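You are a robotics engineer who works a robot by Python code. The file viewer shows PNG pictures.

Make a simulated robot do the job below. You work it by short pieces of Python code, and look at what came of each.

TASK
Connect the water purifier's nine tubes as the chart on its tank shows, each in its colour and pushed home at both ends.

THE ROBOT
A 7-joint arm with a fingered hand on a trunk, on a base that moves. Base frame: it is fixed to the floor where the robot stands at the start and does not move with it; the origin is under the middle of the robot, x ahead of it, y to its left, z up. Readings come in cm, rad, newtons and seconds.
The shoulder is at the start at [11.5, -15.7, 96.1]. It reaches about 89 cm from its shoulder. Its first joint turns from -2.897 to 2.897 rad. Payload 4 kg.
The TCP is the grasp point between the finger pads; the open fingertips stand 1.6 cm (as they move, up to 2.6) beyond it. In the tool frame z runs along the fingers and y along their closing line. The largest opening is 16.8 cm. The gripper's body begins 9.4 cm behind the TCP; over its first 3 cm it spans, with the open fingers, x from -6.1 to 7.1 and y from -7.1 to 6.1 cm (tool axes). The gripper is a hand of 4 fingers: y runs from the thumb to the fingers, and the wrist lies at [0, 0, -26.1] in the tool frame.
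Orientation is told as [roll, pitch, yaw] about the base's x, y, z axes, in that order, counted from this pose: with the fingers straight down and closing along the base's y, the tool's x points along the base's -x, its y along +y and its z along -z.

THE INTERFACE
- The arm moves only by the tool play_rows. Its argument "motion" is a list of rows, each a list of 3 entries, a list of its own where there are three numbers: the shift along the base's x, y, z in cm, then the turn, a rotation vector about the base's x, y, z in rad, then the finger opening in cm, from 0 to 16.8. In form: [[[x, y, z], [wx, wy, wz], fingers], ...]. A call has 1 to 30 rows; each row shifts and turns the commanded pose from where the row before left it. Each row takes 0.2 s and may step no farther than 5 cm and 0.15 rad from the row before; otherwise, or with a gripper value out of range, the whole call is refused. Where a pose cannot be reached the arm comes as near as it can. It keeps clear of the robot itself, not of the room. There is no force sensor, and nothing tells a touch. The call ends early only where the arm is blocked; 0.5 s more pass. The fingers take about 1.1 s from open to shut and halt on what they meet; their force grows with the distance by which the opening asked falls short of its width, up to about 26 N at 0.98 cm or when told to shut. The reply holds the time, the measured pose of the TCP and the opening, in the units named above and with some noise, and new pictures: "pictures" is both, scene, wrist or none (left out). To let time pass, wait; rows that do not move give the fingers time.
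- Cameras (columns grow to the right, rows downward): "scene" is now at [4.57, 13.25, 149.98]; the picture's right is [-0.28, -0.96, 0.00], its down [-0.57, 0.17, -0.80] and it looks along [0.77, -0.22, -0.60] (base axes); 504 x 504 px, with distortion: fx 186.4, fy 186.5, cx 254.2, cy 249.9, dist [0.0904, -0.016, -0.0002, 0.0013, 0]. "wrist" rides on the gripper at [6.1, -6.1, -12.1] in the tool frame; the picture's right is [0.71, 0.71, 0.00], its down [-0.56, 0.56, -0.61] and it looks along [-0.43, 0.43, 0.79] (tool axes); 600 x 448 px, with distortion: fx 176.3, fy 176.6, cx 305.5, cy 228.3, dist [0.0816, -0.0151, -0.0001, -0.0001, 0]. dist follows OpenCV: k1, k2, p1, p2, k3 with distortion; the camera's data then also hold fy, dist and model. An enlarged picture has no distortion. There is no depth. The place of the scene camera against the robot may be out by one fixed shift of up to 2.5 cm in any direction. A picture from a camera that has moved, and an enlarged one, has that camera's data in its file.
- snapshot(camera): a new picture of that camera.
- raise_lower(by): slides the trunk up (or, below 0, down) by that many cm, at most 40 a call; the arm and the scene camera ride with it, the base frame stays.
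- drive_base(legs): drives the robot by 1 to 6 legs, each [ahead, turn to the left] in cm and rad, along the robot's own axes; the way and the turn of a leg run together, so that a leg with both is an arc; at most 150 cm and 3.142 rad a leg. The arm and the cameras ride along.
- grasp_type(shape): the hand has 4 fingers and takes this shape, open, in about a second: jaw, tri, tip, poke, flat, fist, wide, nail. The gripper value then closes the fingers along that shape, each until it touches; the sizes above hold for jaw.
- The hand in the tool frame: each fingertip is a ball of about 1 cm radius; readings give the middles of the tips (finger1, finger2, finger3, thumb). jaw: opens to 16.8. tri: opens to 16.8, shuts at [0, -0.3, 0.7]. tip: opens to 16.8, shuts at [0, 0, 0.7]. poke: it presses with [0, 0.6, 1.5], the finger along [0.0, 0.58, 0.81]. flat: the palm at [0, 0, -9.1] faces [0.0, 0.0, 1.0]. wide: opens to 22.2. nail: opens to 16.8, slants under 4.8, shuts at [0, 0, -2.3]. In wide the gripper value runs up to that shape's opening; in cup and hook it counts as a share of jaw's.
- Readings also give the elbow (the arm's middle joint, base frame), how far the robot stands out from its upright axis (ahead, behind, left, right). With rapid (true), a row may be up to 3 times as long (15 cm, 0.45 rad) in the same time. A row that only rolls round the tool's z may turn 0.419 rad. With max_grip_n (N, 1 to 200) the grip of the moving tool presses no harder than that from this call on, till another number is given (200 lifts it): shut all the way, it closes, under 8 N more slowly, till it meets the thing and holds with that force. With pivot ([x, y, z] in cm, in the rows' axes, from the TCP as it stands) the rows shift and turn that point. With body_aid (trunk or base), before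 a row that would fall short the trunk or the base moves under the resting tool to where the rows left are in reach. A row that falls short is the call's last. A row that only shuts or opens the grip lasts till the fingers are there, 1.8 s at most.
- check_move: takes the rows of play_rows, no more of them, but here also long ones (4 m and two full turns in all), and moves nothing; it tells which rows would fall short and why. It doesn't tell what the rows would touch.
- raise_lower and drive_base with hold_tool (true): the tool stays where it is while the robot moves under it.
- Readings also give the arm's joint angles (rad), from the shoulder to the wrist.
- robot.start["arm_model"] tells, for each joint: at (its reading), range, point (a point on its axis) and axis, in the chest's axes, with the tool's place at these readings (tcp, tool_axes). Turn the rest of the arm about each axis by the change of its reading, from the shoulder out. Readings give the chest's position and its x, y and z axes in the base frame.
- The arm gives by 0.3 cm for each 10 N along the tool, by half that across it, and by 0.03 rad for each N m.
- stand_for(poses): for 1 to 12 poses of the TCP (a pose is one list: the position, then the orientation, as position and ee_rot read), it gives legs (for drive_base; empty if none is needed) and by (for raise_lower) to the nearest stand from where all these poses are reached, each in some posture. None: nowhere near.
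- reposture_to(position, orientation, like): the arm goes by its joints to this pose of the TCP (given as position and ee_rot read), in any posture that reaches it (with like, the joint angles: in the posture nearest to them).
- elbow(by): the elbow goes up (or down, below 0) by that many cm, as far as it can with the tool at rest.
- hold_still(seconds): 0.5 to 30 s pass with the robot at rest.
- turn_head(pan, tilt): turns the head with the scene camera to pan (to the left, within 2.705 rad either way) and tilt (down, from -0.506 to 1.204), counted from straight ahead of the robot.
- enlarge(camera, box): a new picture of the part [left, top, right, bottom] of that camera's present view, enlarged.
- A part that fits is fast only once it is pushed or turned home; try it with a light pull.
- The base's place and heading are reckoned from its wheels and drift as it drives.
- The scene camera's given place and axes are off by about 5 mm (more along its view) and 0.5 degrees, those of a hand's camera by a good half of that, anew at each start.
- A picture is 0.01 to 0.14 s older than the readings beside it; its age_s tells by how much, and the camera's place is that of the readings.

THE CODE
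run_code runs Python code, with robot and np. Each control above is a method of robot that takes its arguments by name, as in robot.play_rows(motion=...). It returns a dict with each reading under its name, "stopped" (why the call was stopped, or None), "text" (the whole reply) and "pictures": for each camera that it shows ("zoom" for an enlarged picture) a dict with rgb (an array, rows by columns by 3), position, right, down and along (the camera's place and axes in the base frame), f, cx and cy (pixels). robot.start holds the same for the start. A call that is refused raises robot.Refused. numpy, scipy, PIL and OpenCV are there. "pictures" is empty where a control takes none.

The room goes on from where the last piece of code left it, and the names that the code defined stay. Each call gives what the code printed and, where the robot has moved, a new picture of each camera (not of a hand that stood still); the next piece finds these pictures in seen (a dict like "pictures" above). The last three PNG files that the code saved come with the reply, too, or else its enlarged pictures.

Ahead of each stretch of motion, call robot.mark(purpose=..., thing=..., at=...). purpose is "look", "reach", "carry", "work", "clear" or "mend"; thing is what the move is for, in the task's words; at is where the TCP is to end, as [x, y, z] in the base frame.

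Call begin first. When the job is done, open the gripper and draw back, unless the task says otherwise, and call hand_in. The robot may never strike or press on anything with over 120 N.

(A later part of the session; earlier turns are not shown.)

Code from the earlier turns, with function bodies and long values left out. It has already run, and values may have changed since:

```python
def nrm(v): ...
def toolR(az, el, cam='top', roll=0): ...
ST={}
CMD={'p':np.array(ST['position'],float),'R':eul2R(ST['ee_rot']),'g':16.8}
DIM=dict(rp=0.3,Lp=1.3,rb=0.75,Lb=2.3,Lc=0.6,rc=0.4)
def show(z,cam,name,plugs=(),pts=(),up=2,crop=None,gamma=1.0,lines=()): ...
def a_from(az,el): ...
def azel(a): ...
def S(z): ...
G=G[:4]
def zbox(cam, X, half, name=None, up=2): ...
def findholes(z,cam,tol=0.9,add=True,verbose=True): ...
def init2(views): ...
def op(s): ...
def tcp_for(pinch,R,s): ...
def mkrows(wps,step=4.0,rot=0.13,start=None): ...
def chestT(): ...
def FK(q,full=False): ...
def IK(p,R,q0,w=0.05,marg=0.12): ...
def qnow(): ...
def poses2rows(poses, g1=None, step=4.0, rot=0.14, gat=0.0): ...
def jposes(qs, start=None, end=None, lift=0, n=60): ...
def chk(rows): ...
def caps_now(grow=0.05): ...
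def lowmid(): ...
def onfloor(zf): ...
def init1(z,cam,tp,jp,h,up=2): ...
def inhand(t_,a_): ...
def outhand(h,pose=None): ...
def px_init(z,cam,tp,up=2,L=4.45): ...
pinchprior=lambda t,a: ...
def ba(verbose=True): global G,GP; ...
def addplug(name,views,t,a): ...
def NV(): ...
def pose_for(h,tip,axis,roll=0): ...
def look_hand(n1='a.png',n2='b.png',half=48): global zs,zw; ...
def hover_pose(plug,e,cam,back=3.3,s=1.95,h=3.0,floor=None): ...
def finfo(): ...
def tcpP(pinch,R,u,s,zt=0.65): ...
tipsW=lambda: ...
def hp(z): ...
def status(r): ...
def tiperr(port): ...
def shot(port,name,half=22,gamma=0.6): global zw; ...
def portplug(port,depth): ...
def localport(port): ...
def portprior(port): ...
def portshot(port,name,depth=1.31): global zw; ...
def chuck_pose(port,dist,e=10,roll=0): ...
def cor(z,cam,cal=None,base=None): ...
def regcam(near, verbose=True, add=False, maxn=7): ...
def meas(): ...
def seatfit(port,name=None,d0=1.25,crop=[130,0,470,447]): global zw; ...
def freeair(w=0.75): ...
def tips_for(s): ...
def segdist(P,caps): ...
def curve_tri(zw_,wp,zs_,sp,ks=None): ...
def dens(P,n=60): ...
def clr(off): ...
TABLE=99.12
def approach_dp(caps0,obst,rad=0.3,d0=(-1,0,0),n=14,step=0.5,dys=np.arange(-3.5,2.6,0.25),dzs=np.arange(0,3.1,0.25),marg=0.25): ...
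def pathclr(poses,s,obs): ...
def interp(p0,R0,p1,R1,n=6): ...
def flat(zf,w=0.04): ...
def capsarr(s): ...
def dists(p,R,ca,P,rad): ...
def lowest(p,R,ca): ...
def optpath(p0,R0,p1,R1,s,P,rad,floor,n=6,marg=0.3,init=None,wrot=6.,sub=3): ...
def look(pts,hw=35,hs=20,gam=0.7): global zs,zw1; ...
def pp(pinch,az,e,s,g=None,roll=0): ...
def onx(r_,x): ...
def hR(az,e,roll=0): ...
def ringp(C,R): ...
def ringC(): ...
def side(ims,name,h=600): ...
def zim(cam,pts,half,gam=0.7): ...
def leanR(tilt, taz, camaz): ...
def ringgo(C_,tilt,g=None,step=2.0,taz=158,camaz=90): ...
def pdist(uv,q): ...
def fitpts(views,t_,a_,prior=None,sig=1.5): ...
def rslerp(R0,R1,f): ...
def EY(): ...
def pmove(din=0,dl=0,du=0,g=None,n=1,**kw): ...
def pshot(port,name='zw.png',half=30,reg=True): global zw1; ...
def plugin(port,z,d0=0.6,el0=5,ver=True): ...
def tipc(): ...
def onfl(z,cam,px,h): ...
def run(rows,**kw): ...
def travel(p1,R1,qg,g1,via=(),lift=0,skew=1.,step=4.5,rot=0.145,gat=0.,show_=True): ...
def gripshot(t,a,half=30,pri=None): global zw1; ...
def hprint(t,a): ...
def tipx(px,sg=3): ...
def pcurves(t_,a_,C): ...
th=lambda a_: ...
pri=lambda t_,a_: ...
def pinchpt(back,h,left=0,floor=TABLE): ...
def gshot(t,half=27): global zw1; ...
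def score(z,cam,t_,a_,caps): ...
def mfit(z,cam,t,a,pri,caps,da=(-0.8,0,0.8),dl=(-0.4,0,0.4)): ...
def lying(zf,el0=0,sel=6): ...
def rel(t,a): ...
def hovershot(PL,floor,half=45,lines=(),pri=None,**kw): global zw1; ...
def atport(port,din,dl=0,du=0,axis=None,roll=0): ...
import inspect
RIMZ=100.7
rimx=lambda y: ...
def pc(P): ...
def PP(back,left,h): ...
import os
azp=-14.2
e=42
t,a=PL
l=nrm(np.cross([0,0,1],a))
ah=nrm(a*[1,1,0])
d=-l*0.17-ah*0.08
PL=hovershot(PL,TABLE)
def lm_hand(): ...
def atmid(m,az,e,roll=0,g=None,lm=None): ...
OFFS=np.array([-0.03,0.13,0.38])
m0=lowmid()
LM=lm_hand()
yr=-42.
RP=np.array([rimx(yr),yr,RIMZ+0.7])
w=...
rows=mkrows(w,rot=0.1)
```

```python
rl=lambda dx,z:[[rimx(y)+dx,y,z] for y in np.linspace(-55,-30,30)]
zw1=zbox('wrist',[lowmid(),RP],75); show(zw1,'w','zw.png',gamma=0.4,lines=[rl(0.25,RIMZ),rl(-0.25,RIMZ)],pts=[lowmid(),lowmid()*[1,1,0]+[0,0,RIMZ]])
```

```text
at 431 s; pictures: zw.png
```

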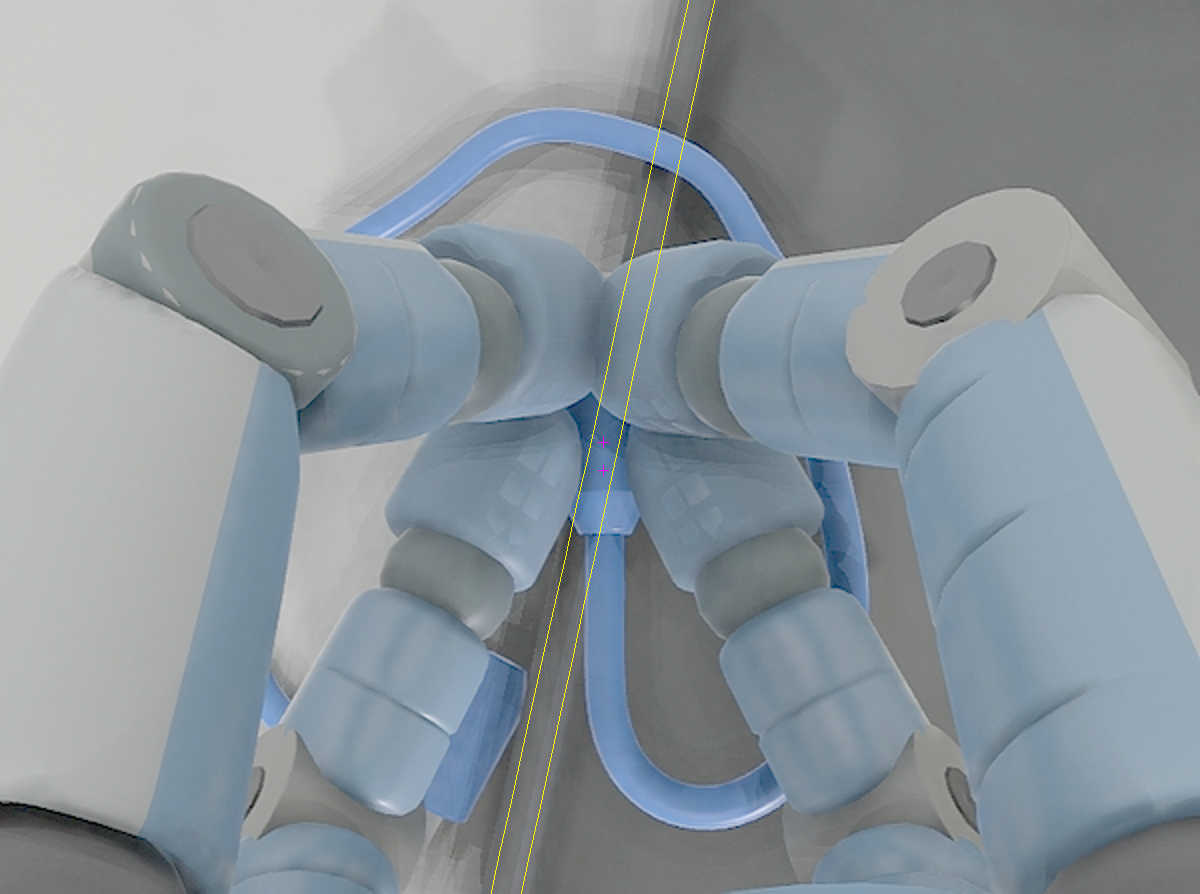

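```python
OFFS=np.array([-0.08,0.26,0.29]); azp=-81
w=[atmid(RP+[0,0,0.9],azp,e)+(1.5,),atmid(RP+[0,0,0.3],azp,e)+(0.4,)]
robot.mark(purpose='work',thing='blue tube',at=w[-1][0].tolist())
run(mkrows(w)); finfo(); print(lowmid()-RP)
a=a_from(np.radians(azp),0); ah=a; t=RP+a*2.56; l=np.cross([0,0,1],a)
w=[pp(RP+[0,0,0.15],azp,e-2,1.62,g=2.7),pp(RP-a*0.3+[0,0,-0.05],azp,36,1.62,g=2.7),pp(RP-a*0.35+[0,0,-0.15],azp,30,1.62,g=2.7)]
rows=mkrows(w,rot=0.06); chk(rows); run(rows); finfo(); print(lowmid()-RP)
PL=hovershot((t,a),RIMZ,half=50,pri=lambda t_,a_:[((t_-a_*2.4)[2]-0.7-RIMZ)/0.3,a_[2]/0.15]); print(PL[0],np.degrees(azel(PL[1])))
zs=zbox('scene',[RP],14); show(zs,'s','zs.png',[PL],gamma=0.7)
```

```text
t 431.9 stop None cmd [ 73.76 -42.58 102.82] read-cmd [-0.03  0.07  0.47] g 1.68 q [-0.11  0.63  0.55  1.54  0.66  0.35  2.78]
   err [-0.11  0.08  0.51] [-0. -0.  0.]
g 1.68 tips(u,w,z): cam side [ 0.57 -0.64  0.36] [0.89 0.86 0.39] far side [-1.23 -1.27  0.68] [-1.29  1.27  0.73] z world [103.51 101.95 101.88 103.74]
[-0.02 -0.19  0.52]
5 rows: every row is in reach
t 433.4 stop None cmd [ 73.69 -42.16 102.69] read-cmd [-0.02  0.06  0.43] g 2.66 q [-0.21  0.67  0.6   1.66  0.78  0.06  2.9 ]
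   err [-0.16  0.15  0.33] [ 0. -0.  0.]
g 2.66 tips(u,w,z): cam side [ 1.65 -1.63  0.67] [1.49 1.59 0.73] far side [-1.64 -1.57  0.74] [-1.62  1.62  0.7 ] z world [104.11 101.23 101.27 103.95]
[-0.1   0.2  -0.15]
fit tip [ 74.05 -44.22 102.31] az,el [-76.3  11.4] n [67] med 0.43 sd [0.01 0.03 0.05] [0.22 0.79] {}
score 52.6
back,left,up [ 2.64  0.07 -0.55]
[ 74.05 -44.22 102.31] [-76.28  11.45]
at 434 s; pictures: scene, wrist, zw.png, zs.png
```

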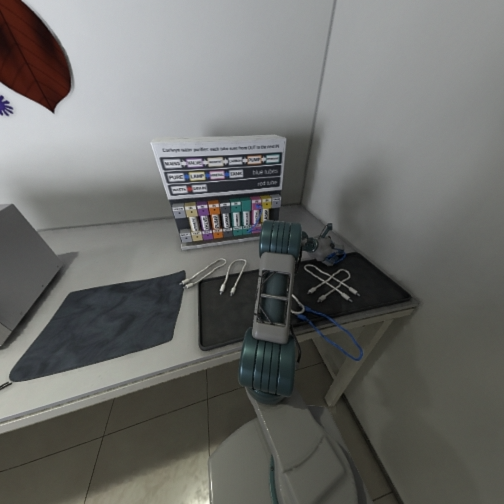

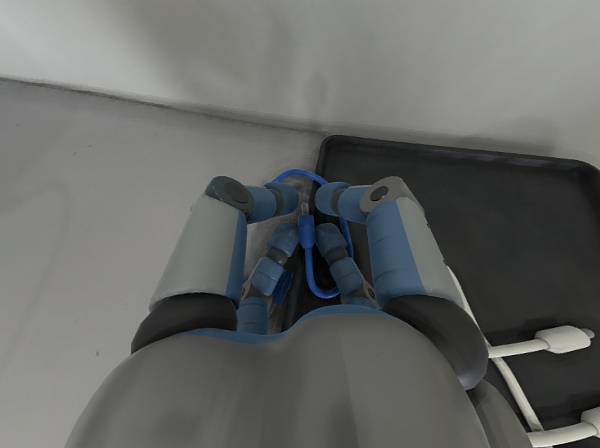

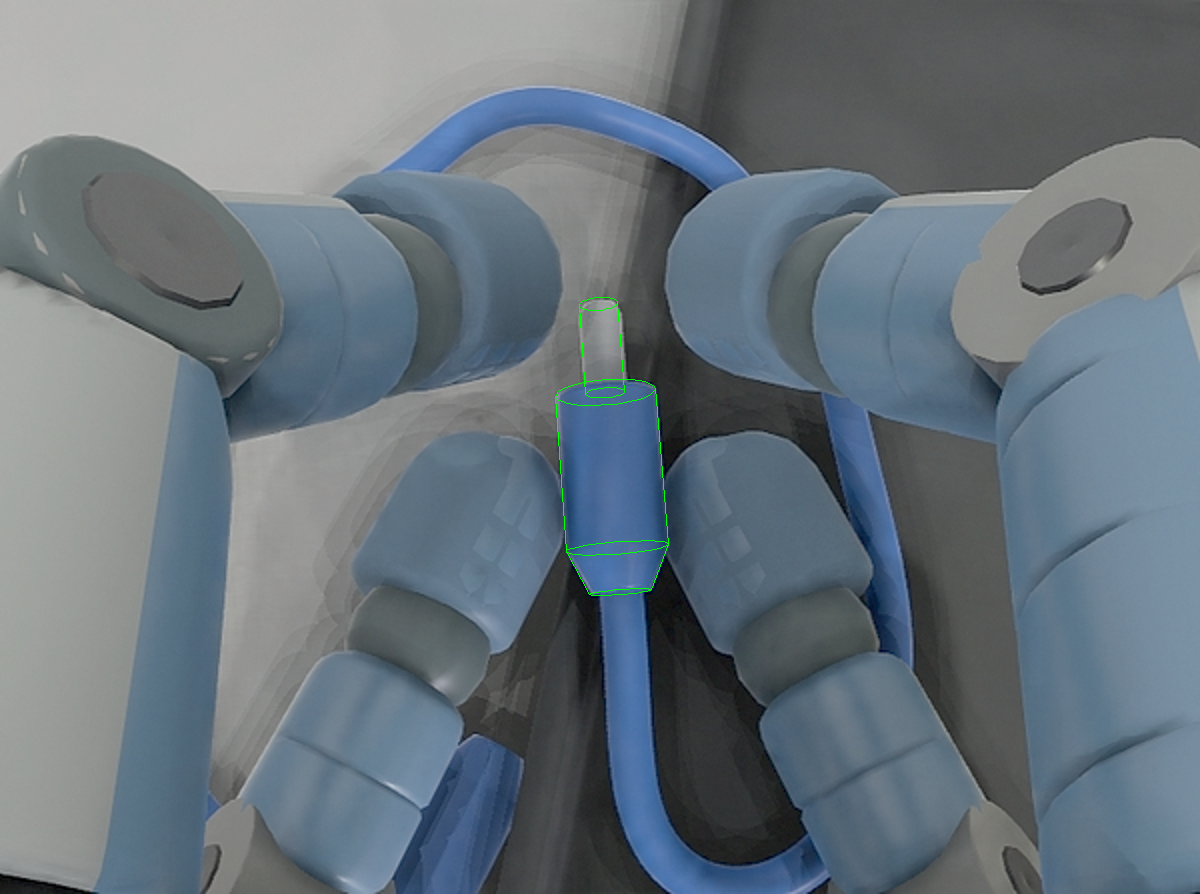

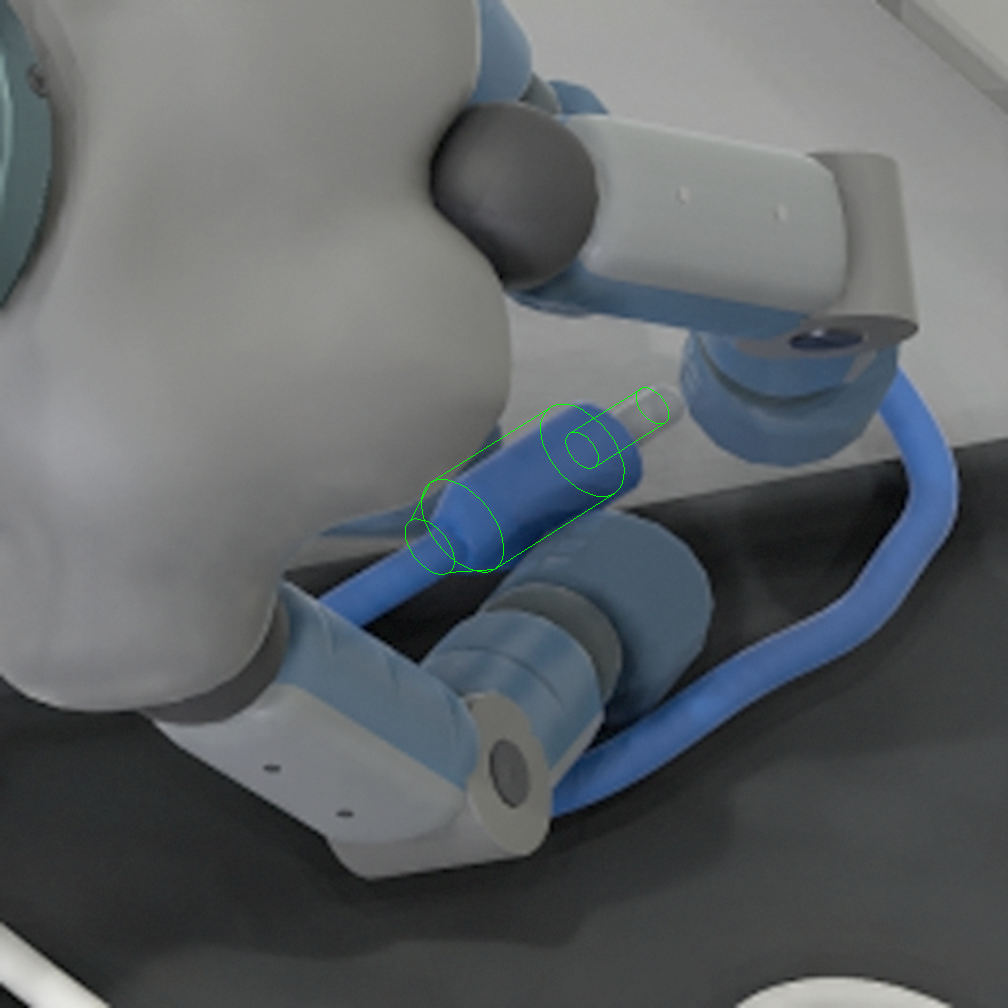

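```python
t,a=PL; ah=nrm(a*[1,1,0]); d=-ah*0.5+[0,0,-0.1]
run([[d.tolist(),[0,0,0.04],2.7]]); finfo()
pri=lambda t_,a_:[((t_-a_*2.4)[2]-0.7-RIMZ)/0.5,a_[2]/0.3]
PL=hovershot(PL,RIMZ,half=50,pri=pri); print(PL[0],np.degrees(azel(PL[1])))
r_=rel(*PL)
if 2.85<r_[0]<3.35:
    run([[[0,0,0],[0,0,0],1.5]],max_grip_n=8); finfo()
    look([PL[0]-PL[1]*2],hw=35,hs=10)
```

```text
t 434.3 stop None cmd [ 73.57 -41.67 102.59] read-cmd [-0.12  0.29  0.47] g 2.66 q [-0.22  0.7   0.56  1.72  0.73  0.02  2.89]
   err [0.04 0.16 0.34] [-0.   -0.    0.01]
g 2.66 tips(u,w,z): cam side [ 1.65 -1.63  0.67] [1.49 1.59 0.73] far side [-1.64 -1.57  0.74] [-1.62  1.62  0.7 ] z world [104.05 101.17 101.21 103.89]
fit tip [ 74.24 -43.93 102.4 ] az,el [-74.7  13.1] n [70] med 0.43 sd [0.01 0.03 0.05] [0.24 0.83] {}
score 55.5
back,left,up [ 2.93  0.08 -0.56]
[ 74.24 -43.93 102.4 ] [-74.75  13.09]
t 435.6 stop None cmd [ 73.57 -41.67 102.59] read-cmd [-0.11  0.31  0.5 ] g 1.46 q [-0.22  0.7   0.56  1.72  0.73  0.02  2.89]
   err [0.05 0.18 0.37] [-0.   -0.    0.01]
g 1.46 tips(u,w,z): cam side [ 1.13 -1.12  0.59] [1.07 1.06 0.78] far side [-1.37 -1.36  0.77] [-1.41  1.41  0.85] z world [103.65 101.39 101.32 103.51]
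at 436 s; pictures: scene, wrist, zw.png, zs.png
```

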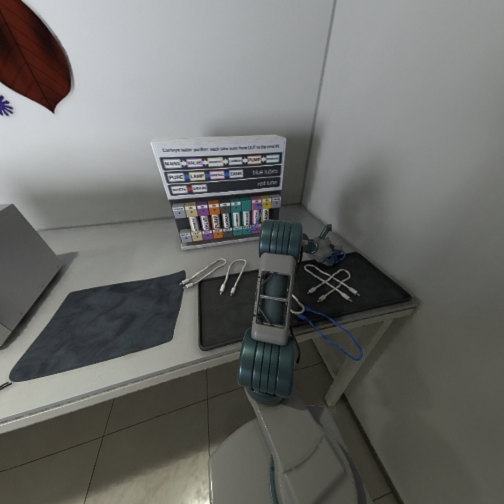

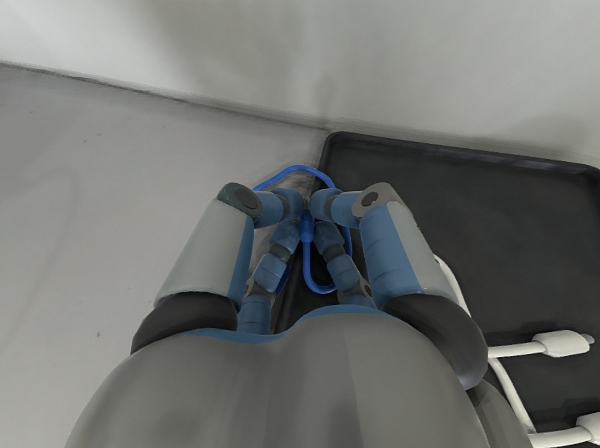

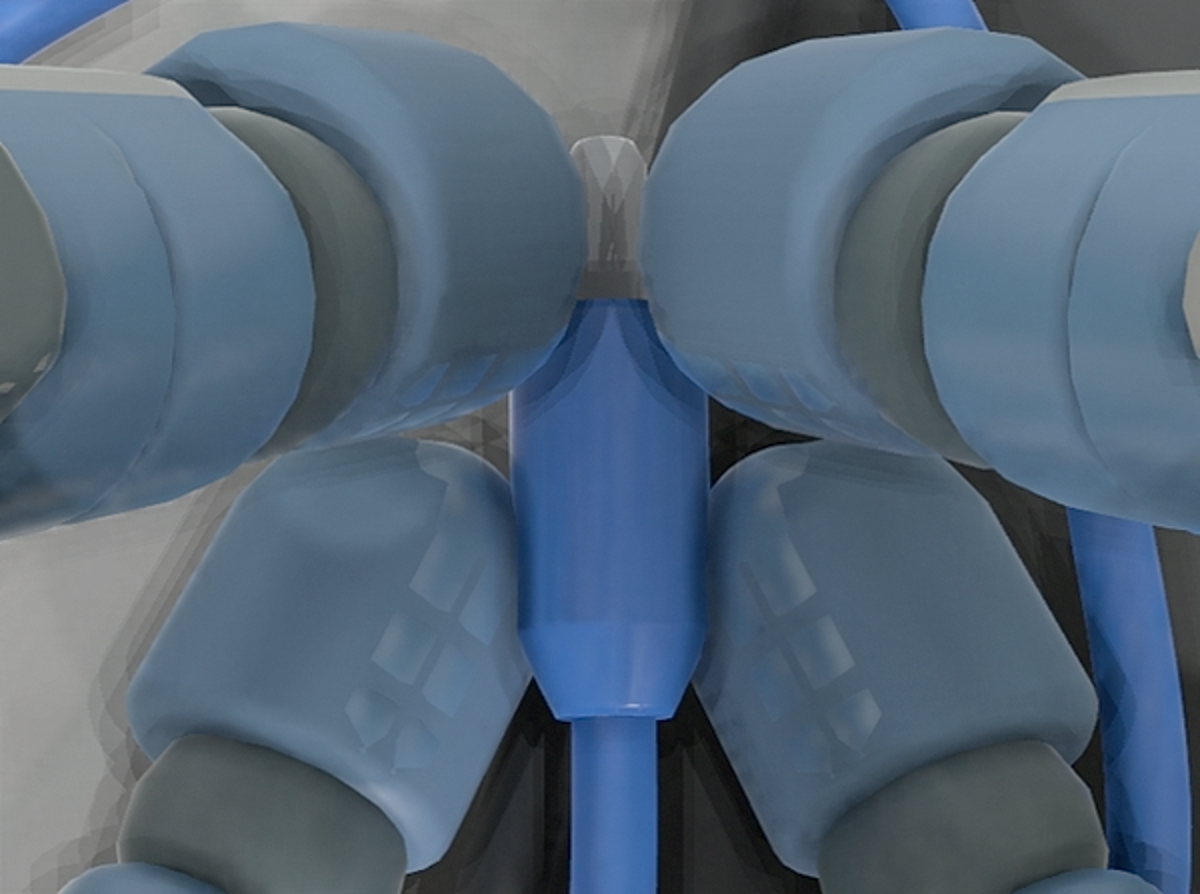

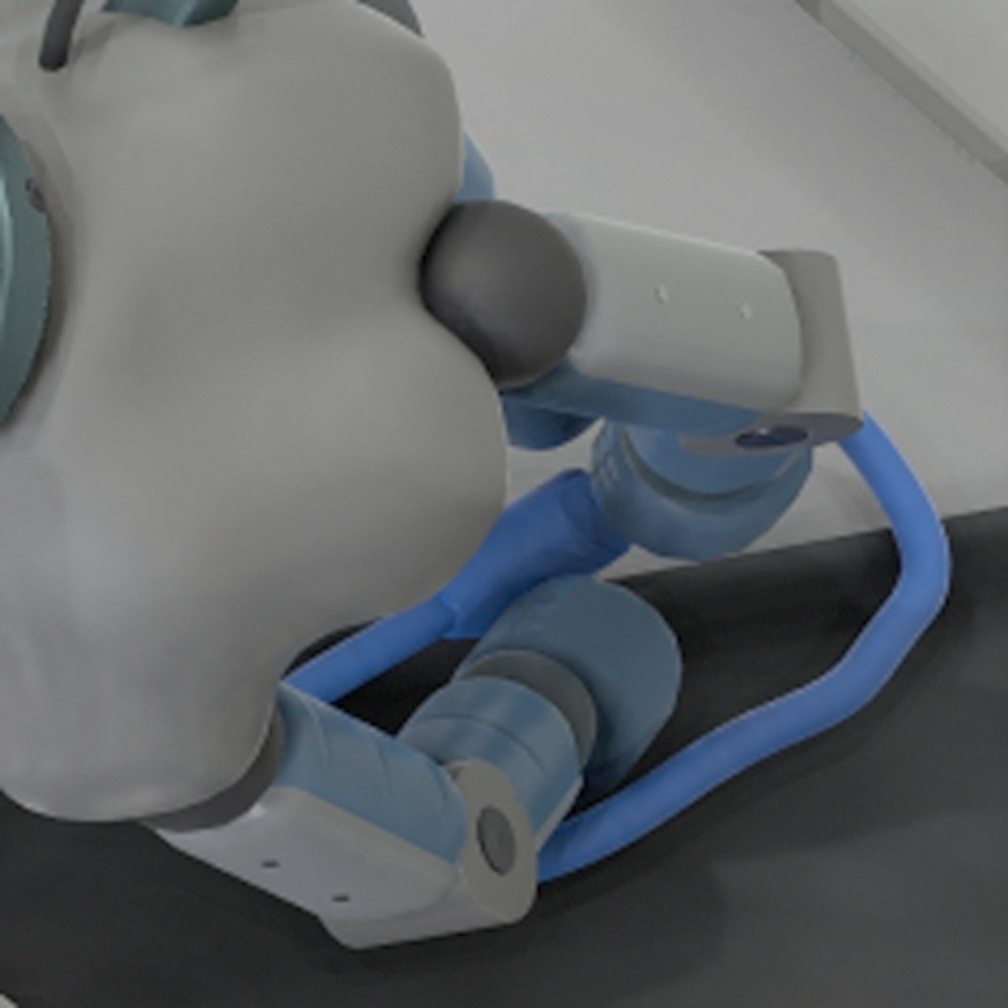

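```python
def hfit(t,a,half=35,name='zw.png',scene=False,pri=None):
    global zw1,zs
    zw1=zbox('wrist',[t-a*2],half); v=[(zw1,'w',caps_now(0.0))]
    t_,a_=mfit(zw1,'w',t,a,pri or (lambda t_,a_:np.r_[(t_-t)/0.6,(a_-a)/0.4]),caps_now(0.0),da=(-0.3,0,0.3),dl=(-0.15,0,0.15))
    h=hprint(t_,a_); show(zw1,'w',name,[(t_,a_)],gamma=0.55); return (t_,a_),h
PL,HAND=hfit(*PL,name='a.png')
run([[[0,0,0],[0,0,0],0.7]],max_grip_n=14); finfo()
PL,HAND=hfit(*PL)
```

```text
fit tip [ 74.13 -43.72 103.16] az,el [-75.1   9.4] n [33] med 0.57 sd [0.01 0.03 0.05] [0.25 0.88] {}
score 19.5
back 2.54 left 0.11 up -1.41 tip uwz [1.31 0.05 1.89] theta 39.4 lat 3.1
t 436.6 stop None cmd [ 73.57 -41.67 102.59] read-cmd [-0.11  0.31  0.51] g 1.37 q [-0.22  0.7   0.56  1.72  0.73  0.02  2.89]
   err [0.05 0.18 0.37] [-0.   -0.    0.01]
g 1.37 tips(u,w,z): cam side [ 0.6  -0.52  0.31] [0.71 0.73 0.45] far side [-1.33 -1.34  0.75] [-1.27  1.29  0.77] z world [103.33 101.43 101.48 103.36]
fit tip [ 74.24 -43.8  103.33] az,el [-74.9  32.8] n [21] med 0.33 sd [0.01 0.05 0.08] [0.23 1.22] {}
score 15.0
back 3.01 left -0.03 up -0.28 tip uwz [1.51 0.14 1.88] theta 62.8 lat 2.8
at 437 s; pictures: scene, wrist, a.png, zw.png
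```

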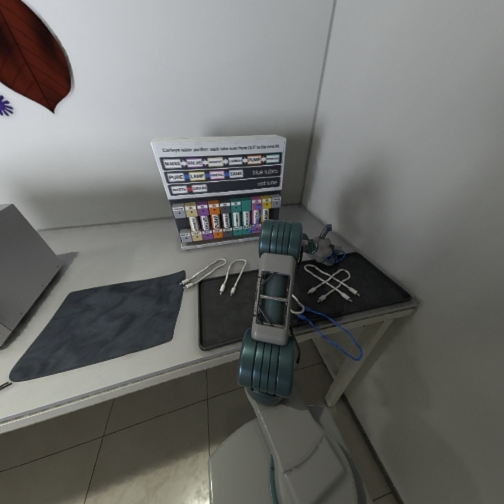

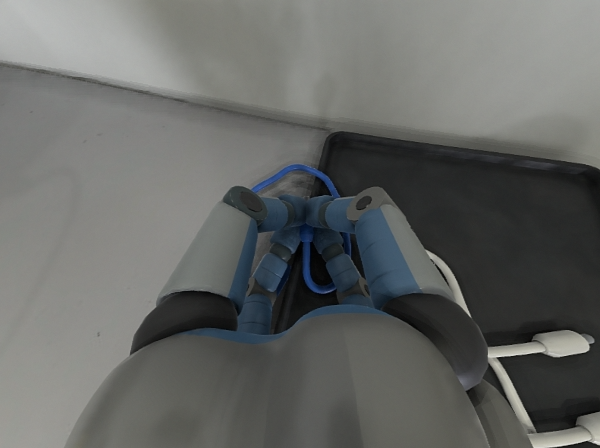

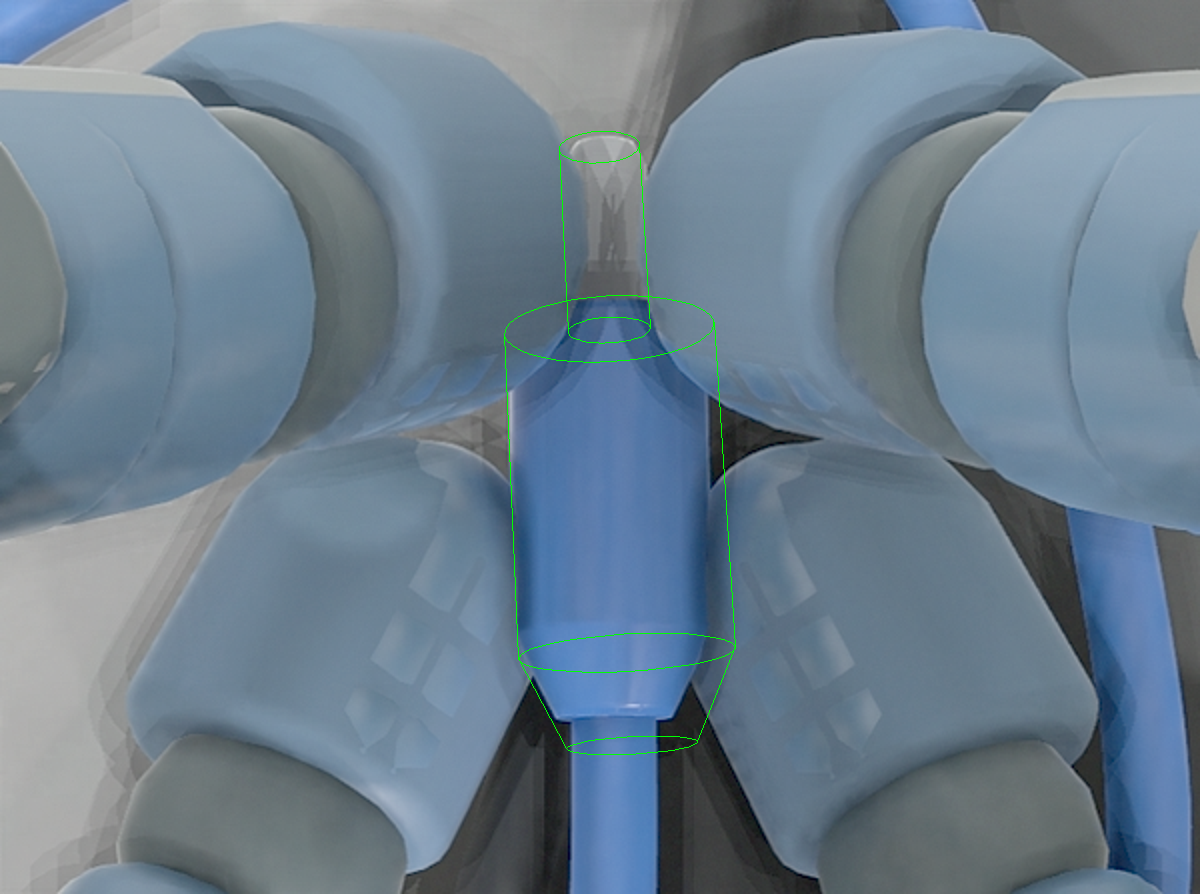

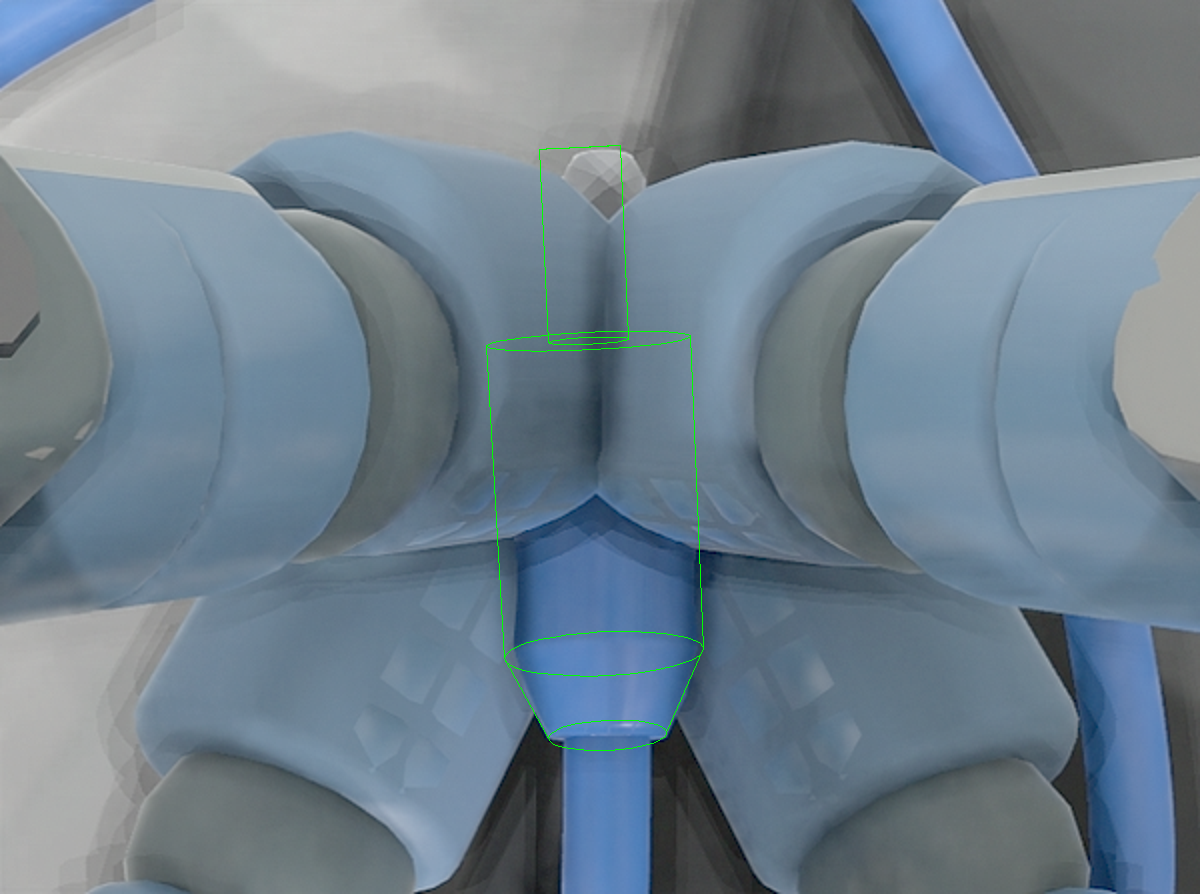

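```python
zs=zbox('scene',[lowmid()],9); show(zs,'s','zs.png',gamma=0.6); print(DIM)
```

```text
{'rp': 0.275, 'Lp': 1.31, 'rb': 0.702, 'Lb': 2.2, 'Lc': 0.6, 'rc': 0.42}
at 437 s; pictures: zs.png
```

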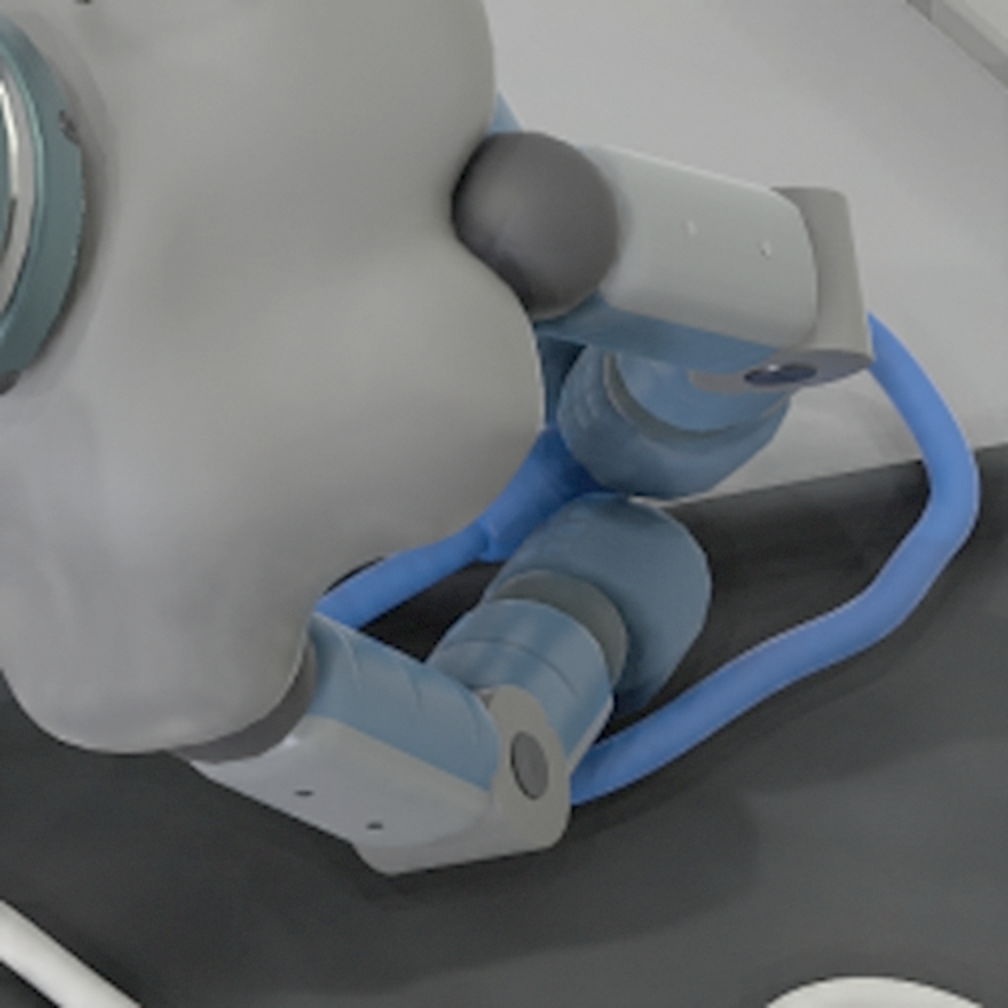

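```python
t0=np.array([74.2,-43.9,102.5]); a0=a_from(np.radians(-77),np.radians(14))
def offp(o=-0.35,sg=0.15):
    m=lowmid()
    return lambda t_,a_:[((m-t_)@np.cross(a_,nrm(np.cross([0,0,1],a_)))-o)/sg,((m-t_)@nrm(np.cross([0,0,1],a_)))/0.08]
pts=[('tip',(603,150)),('tip',(585,154)),('tip',(621,154)),('end',(560,738)),('end',(608,737)),('end',(655,738)),('cone',(530,695)),('cone',(546,728)),('cone',(686,695)),('cone',(669,728))]
PL=fitpts([(zw1,'w',pts)],t0,a0,prior=offp()); HAND=hprint(*PL)
side([show(zw1,'w','zw.png',[PL],gamma=0.55,crop=[200,40,400,420]),show(zs,'s','zs.png',[PL],gamma=0.6,crop=[130,130,400,400])],'a.png'); os.remove('zw.png'); os.remove('zs.png')
ax=a_from(G[3],np.radians(8))
for ro in (0,-10,-18):
    p1,R1,_=atport('T9',-9,-1.0,0,ax,ro); p2,R2,_=atport('T9',0.5,0,0,ax,ro)
    q,er=IK(p1,R1,[0.1,0.5,0.4,1.2,-0.5,0.6,2.1]); q2,er2=IK(p2,R2,q); print(ro,q,er,q2,er2)
```

```text
fit [ 74.16 -44.2  102.63] [-77.7  20.4] res [-1.   0.4  0.8  0.5 -0.6  0.9 -0.5 -0.7 -0.   1.1  1.4  0.3] sd [0.04 0.02 0.03] [0.65 1.43]
back 2.98 left 0.03 up -0.14 tip uwz [ 1.08 -0.03  2.56] theta 50.4 lat 0.5
0 [ 0.13  0.56  0.25  1.37 -0.62  0.7   2.31] 0.0 [ 0.23  0.27  0.62  0.8  -0.52  0.87  2.44] 0.0
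-10 [-0.    0.62  0.19  1.46 -0.36  0.65  2.08] 0.0 [ 0.06  0.38  0.54  0.96 -0.22  0.8   2.14] 0.0
-18 [-0.09  0.64  0.16  1.53 -0.17  0.57  1.91] 0.0 [-0.04  0.42  0.5   1.04 -0.01  0.72  1.94] 0.0
at 437 s; pictures: a.png
```

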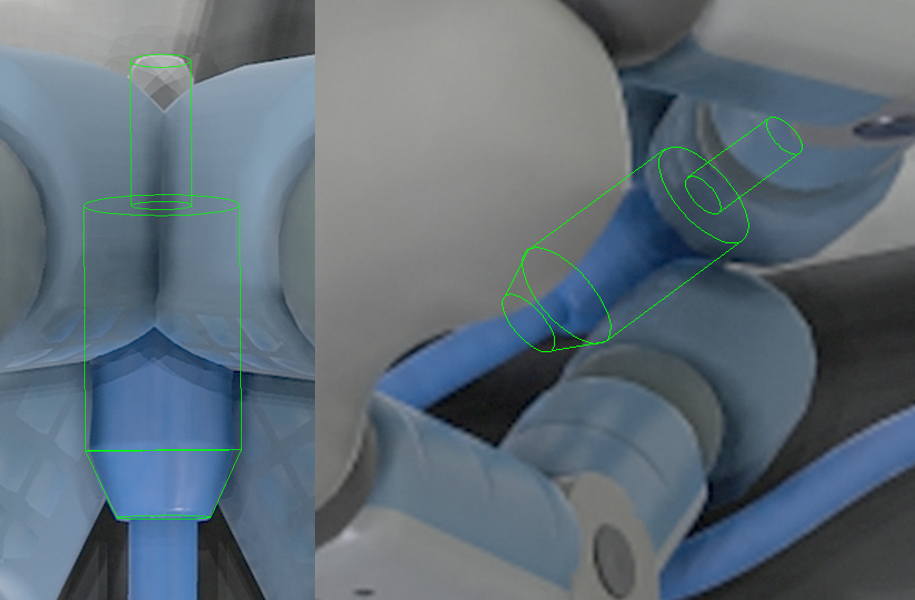

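```python
OFFS=np.array([0.0,0.15,0.37]); ax=a_from(G[3],np.radians(8))
p1,R1,_=atport('T9',-8,-0.8,0,ax,-8)
pl=CMD['p']+[0.3,0.3,2.5]; Rl=toolR(-77,33)
rows0=mkrows([(pl,Rl,None,1.0)])
q0,_=IK(pl,Rl,qnow()); q1,_=IK(p1,R1,[0,0.6,0.2,1.45,-0.4,0.65,2.1])
poses=jposes([q0,q1],end=(p1,R1),n=81)
print(np.array([p_ for p_,R_ in poses[::10]]).round(1).tolist())
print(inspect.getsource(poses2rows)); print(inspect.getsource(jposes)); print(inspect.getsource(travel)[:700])
rows=mkrows([(pl,Rl,None,1.0),(pl*0.5+p1*0.5+[0,0,1],rslerp(Rl,R1,0.5),None,2.2),(p1,R1,None,2.2)],rot=0.1); chk(rows)
```

```text
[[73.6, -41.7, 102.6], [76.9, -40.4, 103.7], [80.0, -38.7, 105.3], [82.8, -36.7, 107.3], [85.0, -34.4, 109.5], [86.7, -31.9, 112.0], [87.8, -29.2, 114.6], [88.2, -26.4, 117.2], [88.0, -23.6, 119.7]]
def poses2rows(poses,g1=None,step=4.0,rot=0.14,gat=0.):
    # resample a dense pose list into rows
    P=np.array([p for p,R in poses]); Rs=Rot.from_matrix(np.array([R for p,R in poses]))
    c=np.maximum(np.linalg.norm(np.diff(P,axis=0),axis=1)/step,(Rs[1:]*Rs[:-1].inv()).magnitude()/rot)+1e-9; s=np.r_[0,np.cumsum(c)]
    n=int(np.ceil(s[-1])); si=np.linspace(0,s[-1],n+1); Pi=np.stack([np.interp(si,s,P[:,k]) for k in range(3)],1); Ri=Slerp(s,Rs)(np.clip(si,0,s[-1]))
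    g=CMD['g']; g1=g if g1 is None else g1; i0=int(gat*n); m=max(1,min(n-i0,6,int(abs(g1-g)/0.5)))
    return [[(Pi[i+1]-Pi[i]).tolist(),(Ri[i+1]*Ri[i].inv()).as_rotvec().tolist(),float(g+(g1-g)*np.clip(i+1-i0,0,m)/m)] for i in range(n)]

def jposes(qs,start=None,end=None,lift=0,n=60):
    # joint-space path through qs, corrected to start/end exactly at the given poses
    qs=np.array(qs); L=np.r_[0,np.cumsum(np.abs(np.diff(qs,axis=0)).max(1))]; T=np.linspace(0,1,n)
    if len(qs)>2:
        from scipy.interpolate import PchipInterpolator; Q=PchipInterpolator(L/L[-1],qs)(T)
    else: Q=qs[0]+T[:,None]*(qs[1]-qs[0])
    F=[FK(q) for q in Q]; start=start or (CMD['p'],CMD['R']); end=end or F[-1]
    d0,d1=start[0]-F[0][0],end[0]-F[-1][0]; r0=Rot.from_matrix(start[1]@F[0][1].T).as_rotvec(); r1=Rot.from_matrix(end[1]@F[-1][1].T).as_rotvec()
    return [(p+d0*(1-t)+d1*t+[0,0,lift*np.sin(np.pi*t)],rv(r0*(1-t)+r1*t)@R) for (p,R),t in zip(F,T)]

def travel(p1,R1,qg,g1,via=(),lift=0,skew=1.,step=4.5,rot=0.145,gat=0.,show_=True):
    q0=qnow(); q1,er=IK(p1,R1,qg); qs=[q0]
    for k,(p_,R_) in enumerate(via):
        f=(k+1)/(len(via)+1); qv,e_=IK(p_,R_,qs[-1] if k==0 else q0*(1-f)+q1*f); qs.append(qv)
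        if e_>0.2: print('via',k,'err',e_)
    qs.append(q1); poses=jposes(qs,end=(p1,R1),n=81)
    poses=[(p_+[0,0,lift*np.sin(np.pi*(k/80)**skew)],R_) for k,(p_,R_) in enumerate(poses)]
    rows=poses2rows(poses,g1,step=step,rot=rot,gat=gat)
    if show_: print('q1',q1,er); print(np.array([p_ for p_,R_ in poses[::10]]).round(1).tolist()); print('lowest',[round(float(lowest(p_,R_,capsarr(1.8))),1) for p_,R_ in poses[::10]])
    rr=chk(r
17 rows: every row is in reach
at 437 s; pictures: scene, wrist
```

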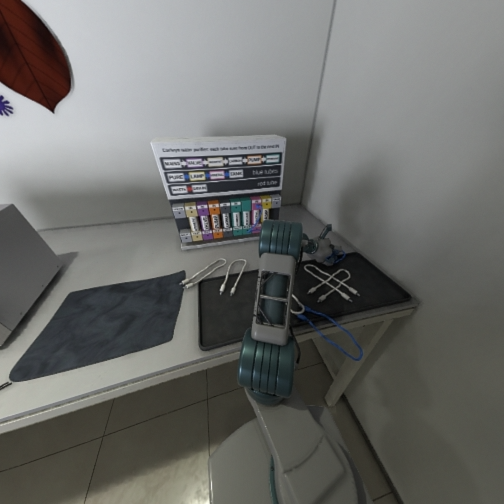

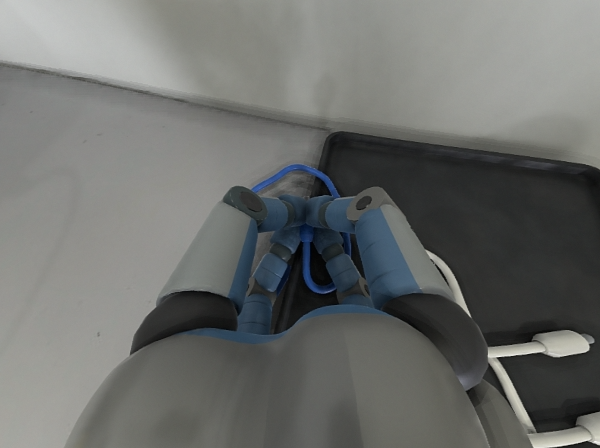

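```python
robot.mark(purpose='carry',thing='blue tube',at=p1.tolist())
run(rows); finfo()
tH,aH=outhand(HAND); print(tH)
zw1=zbox('wrist',[tH],110); show(zw1,'w','zw.png',[(tH,aH)],gamma=0.6); zs=zbox('scene',[tH,tH-[0,0,12]],22); show(zs,'s','zs.png',[(tH,aH)],gamma=0.7)
```

```text
t 440.5 stop None cmd [ 87.99 -23.64 119.69] read-cmd [0.02 0.17 0.44] g 1.3 q [ 0.1   0.48  0.2   1.43 -0.37  0.67  2.13]
   err [-0.03  0.26  0.51] [-0.   -0.    0.01]
g 1.3 tips(u,w,z): cam side [ 0.6  -0.52  0.31] [0.71 0.73 0.45] far side [-1.33 -1.34  0.75] [-1.27  1.29  0.77] z world [120.48 118.89 118.54 120.29]
[ 90.61 -23.79 119.13]
at 442 s; pictures: scene, wrist, zw.png, zs.png
```

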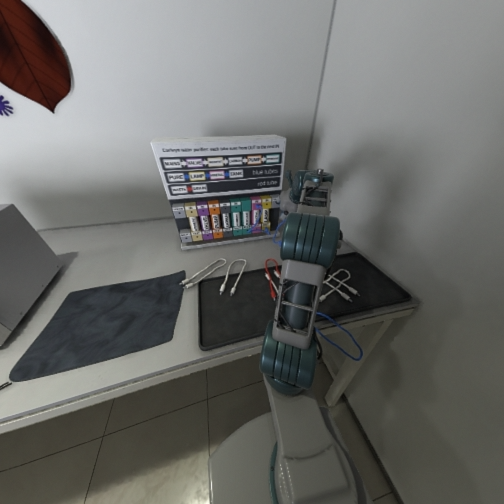

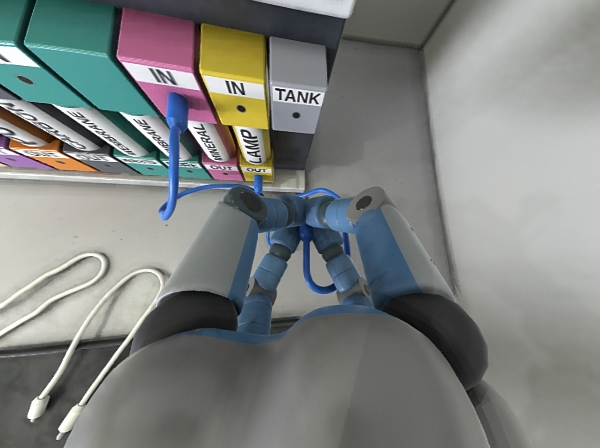

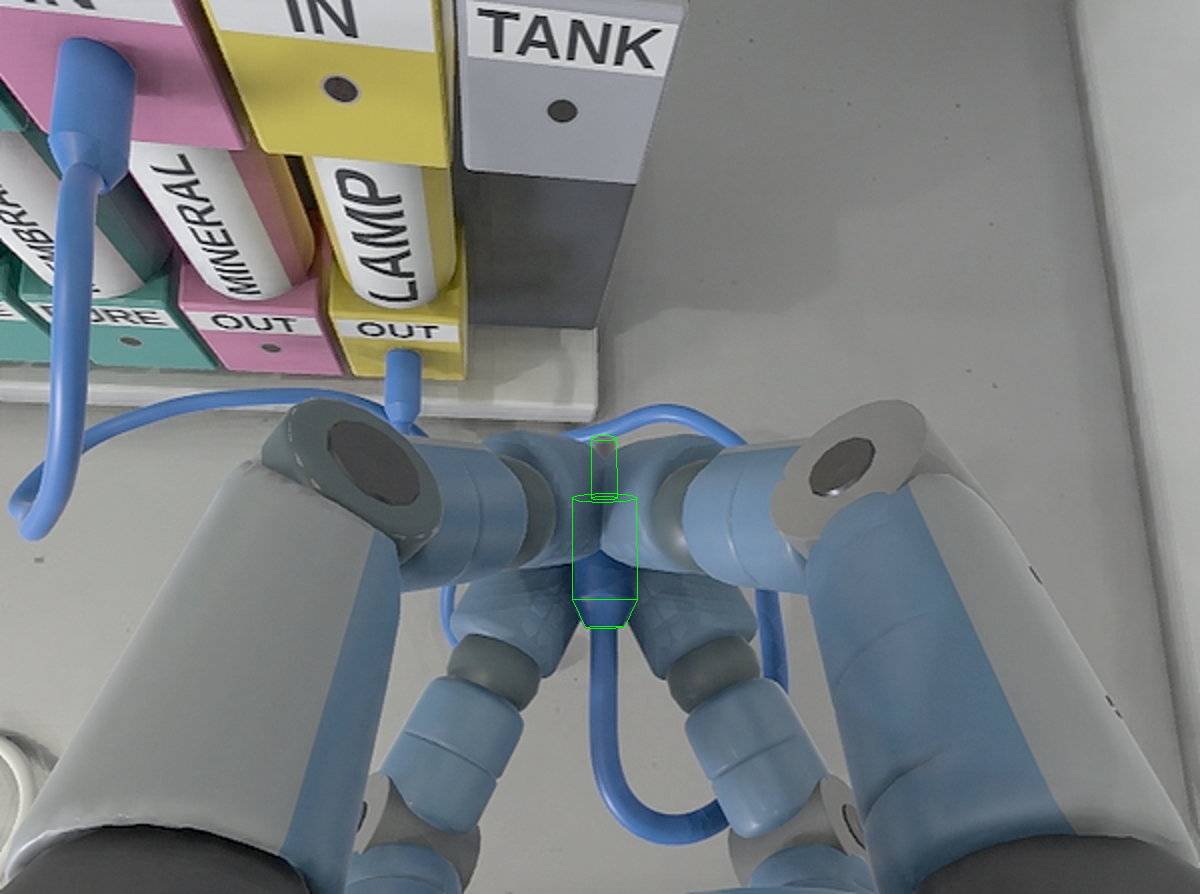

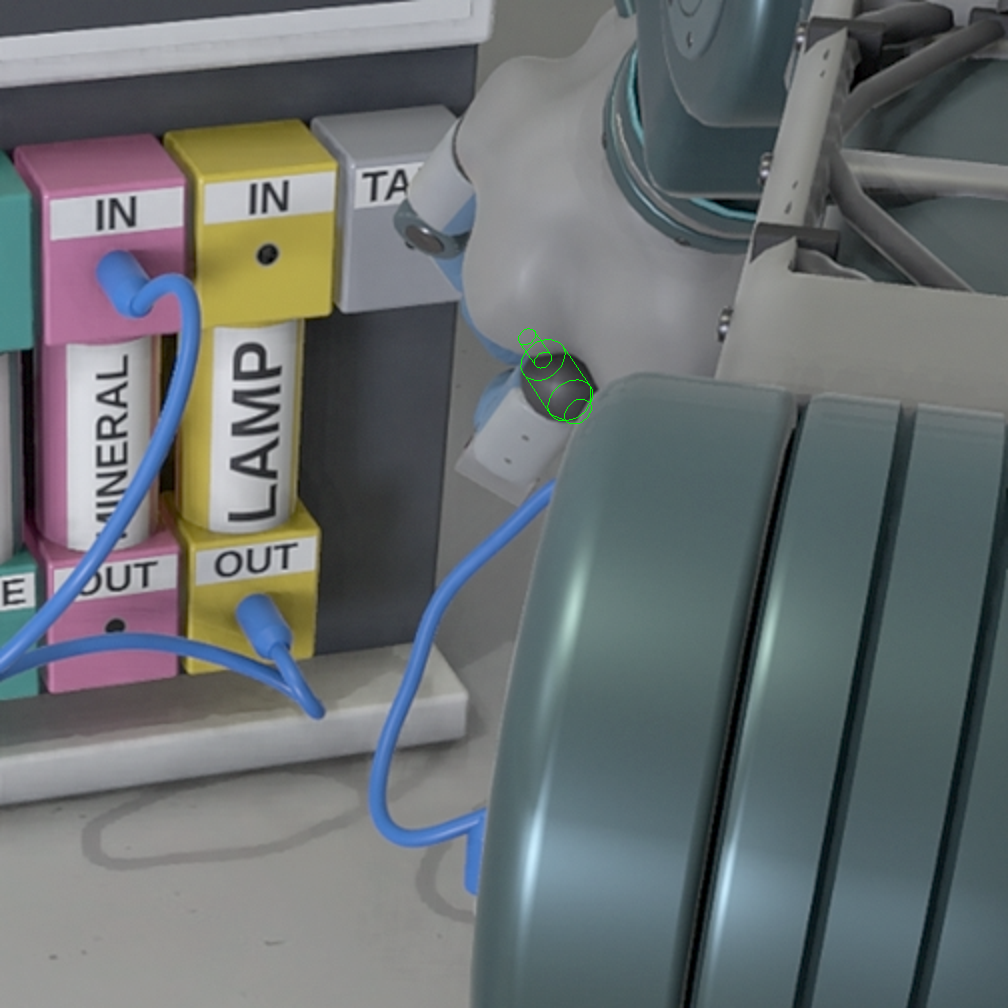

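```python
OFFS=np.array([-0.03,0.24,0.5]); RO=-8
w=[atport('T9',-4.5,-0.4,0,ax,RO)+(1.8,),atport('T9',-1.5,0,0,ax,RO)+(1.0,)]
robot.mark(purpose='carry',thing='blue tube',at=atport('T9',0.5,0,0,ax,RO)[0].tolist())
run(mkrows(w)); finfo(); e_=pshot('T9',half=40)
```

```text
t 443.5 stop None cmd [ 94.54 -23.17 119.56] read-cmd [-0.2   0.08  0.32] g 1.3 q [ 0.11  0.36  0.43  1.11 -0.29  0.76  2.17]
   err [-0.14  0.22  0.23] [0.   0.   0.01]
g 1.3 tips(u,w,z): cam side [ 0.6  -0.52  0.31] [0.71 0.73 0.45] far side [-1.33 -1.34  0.75] [-1.27  1.29  0.77] z world [120.1  118.52 118.17 119.91]
reg ['T9', 'T8'] [-0.01 -0.17  0.06] sd [0.03 0.01 0.06] rms 0.72
tip-port [-1.62  0.03 -0.27]
at 445 s; pictures: scene, wrist, zw.png
```

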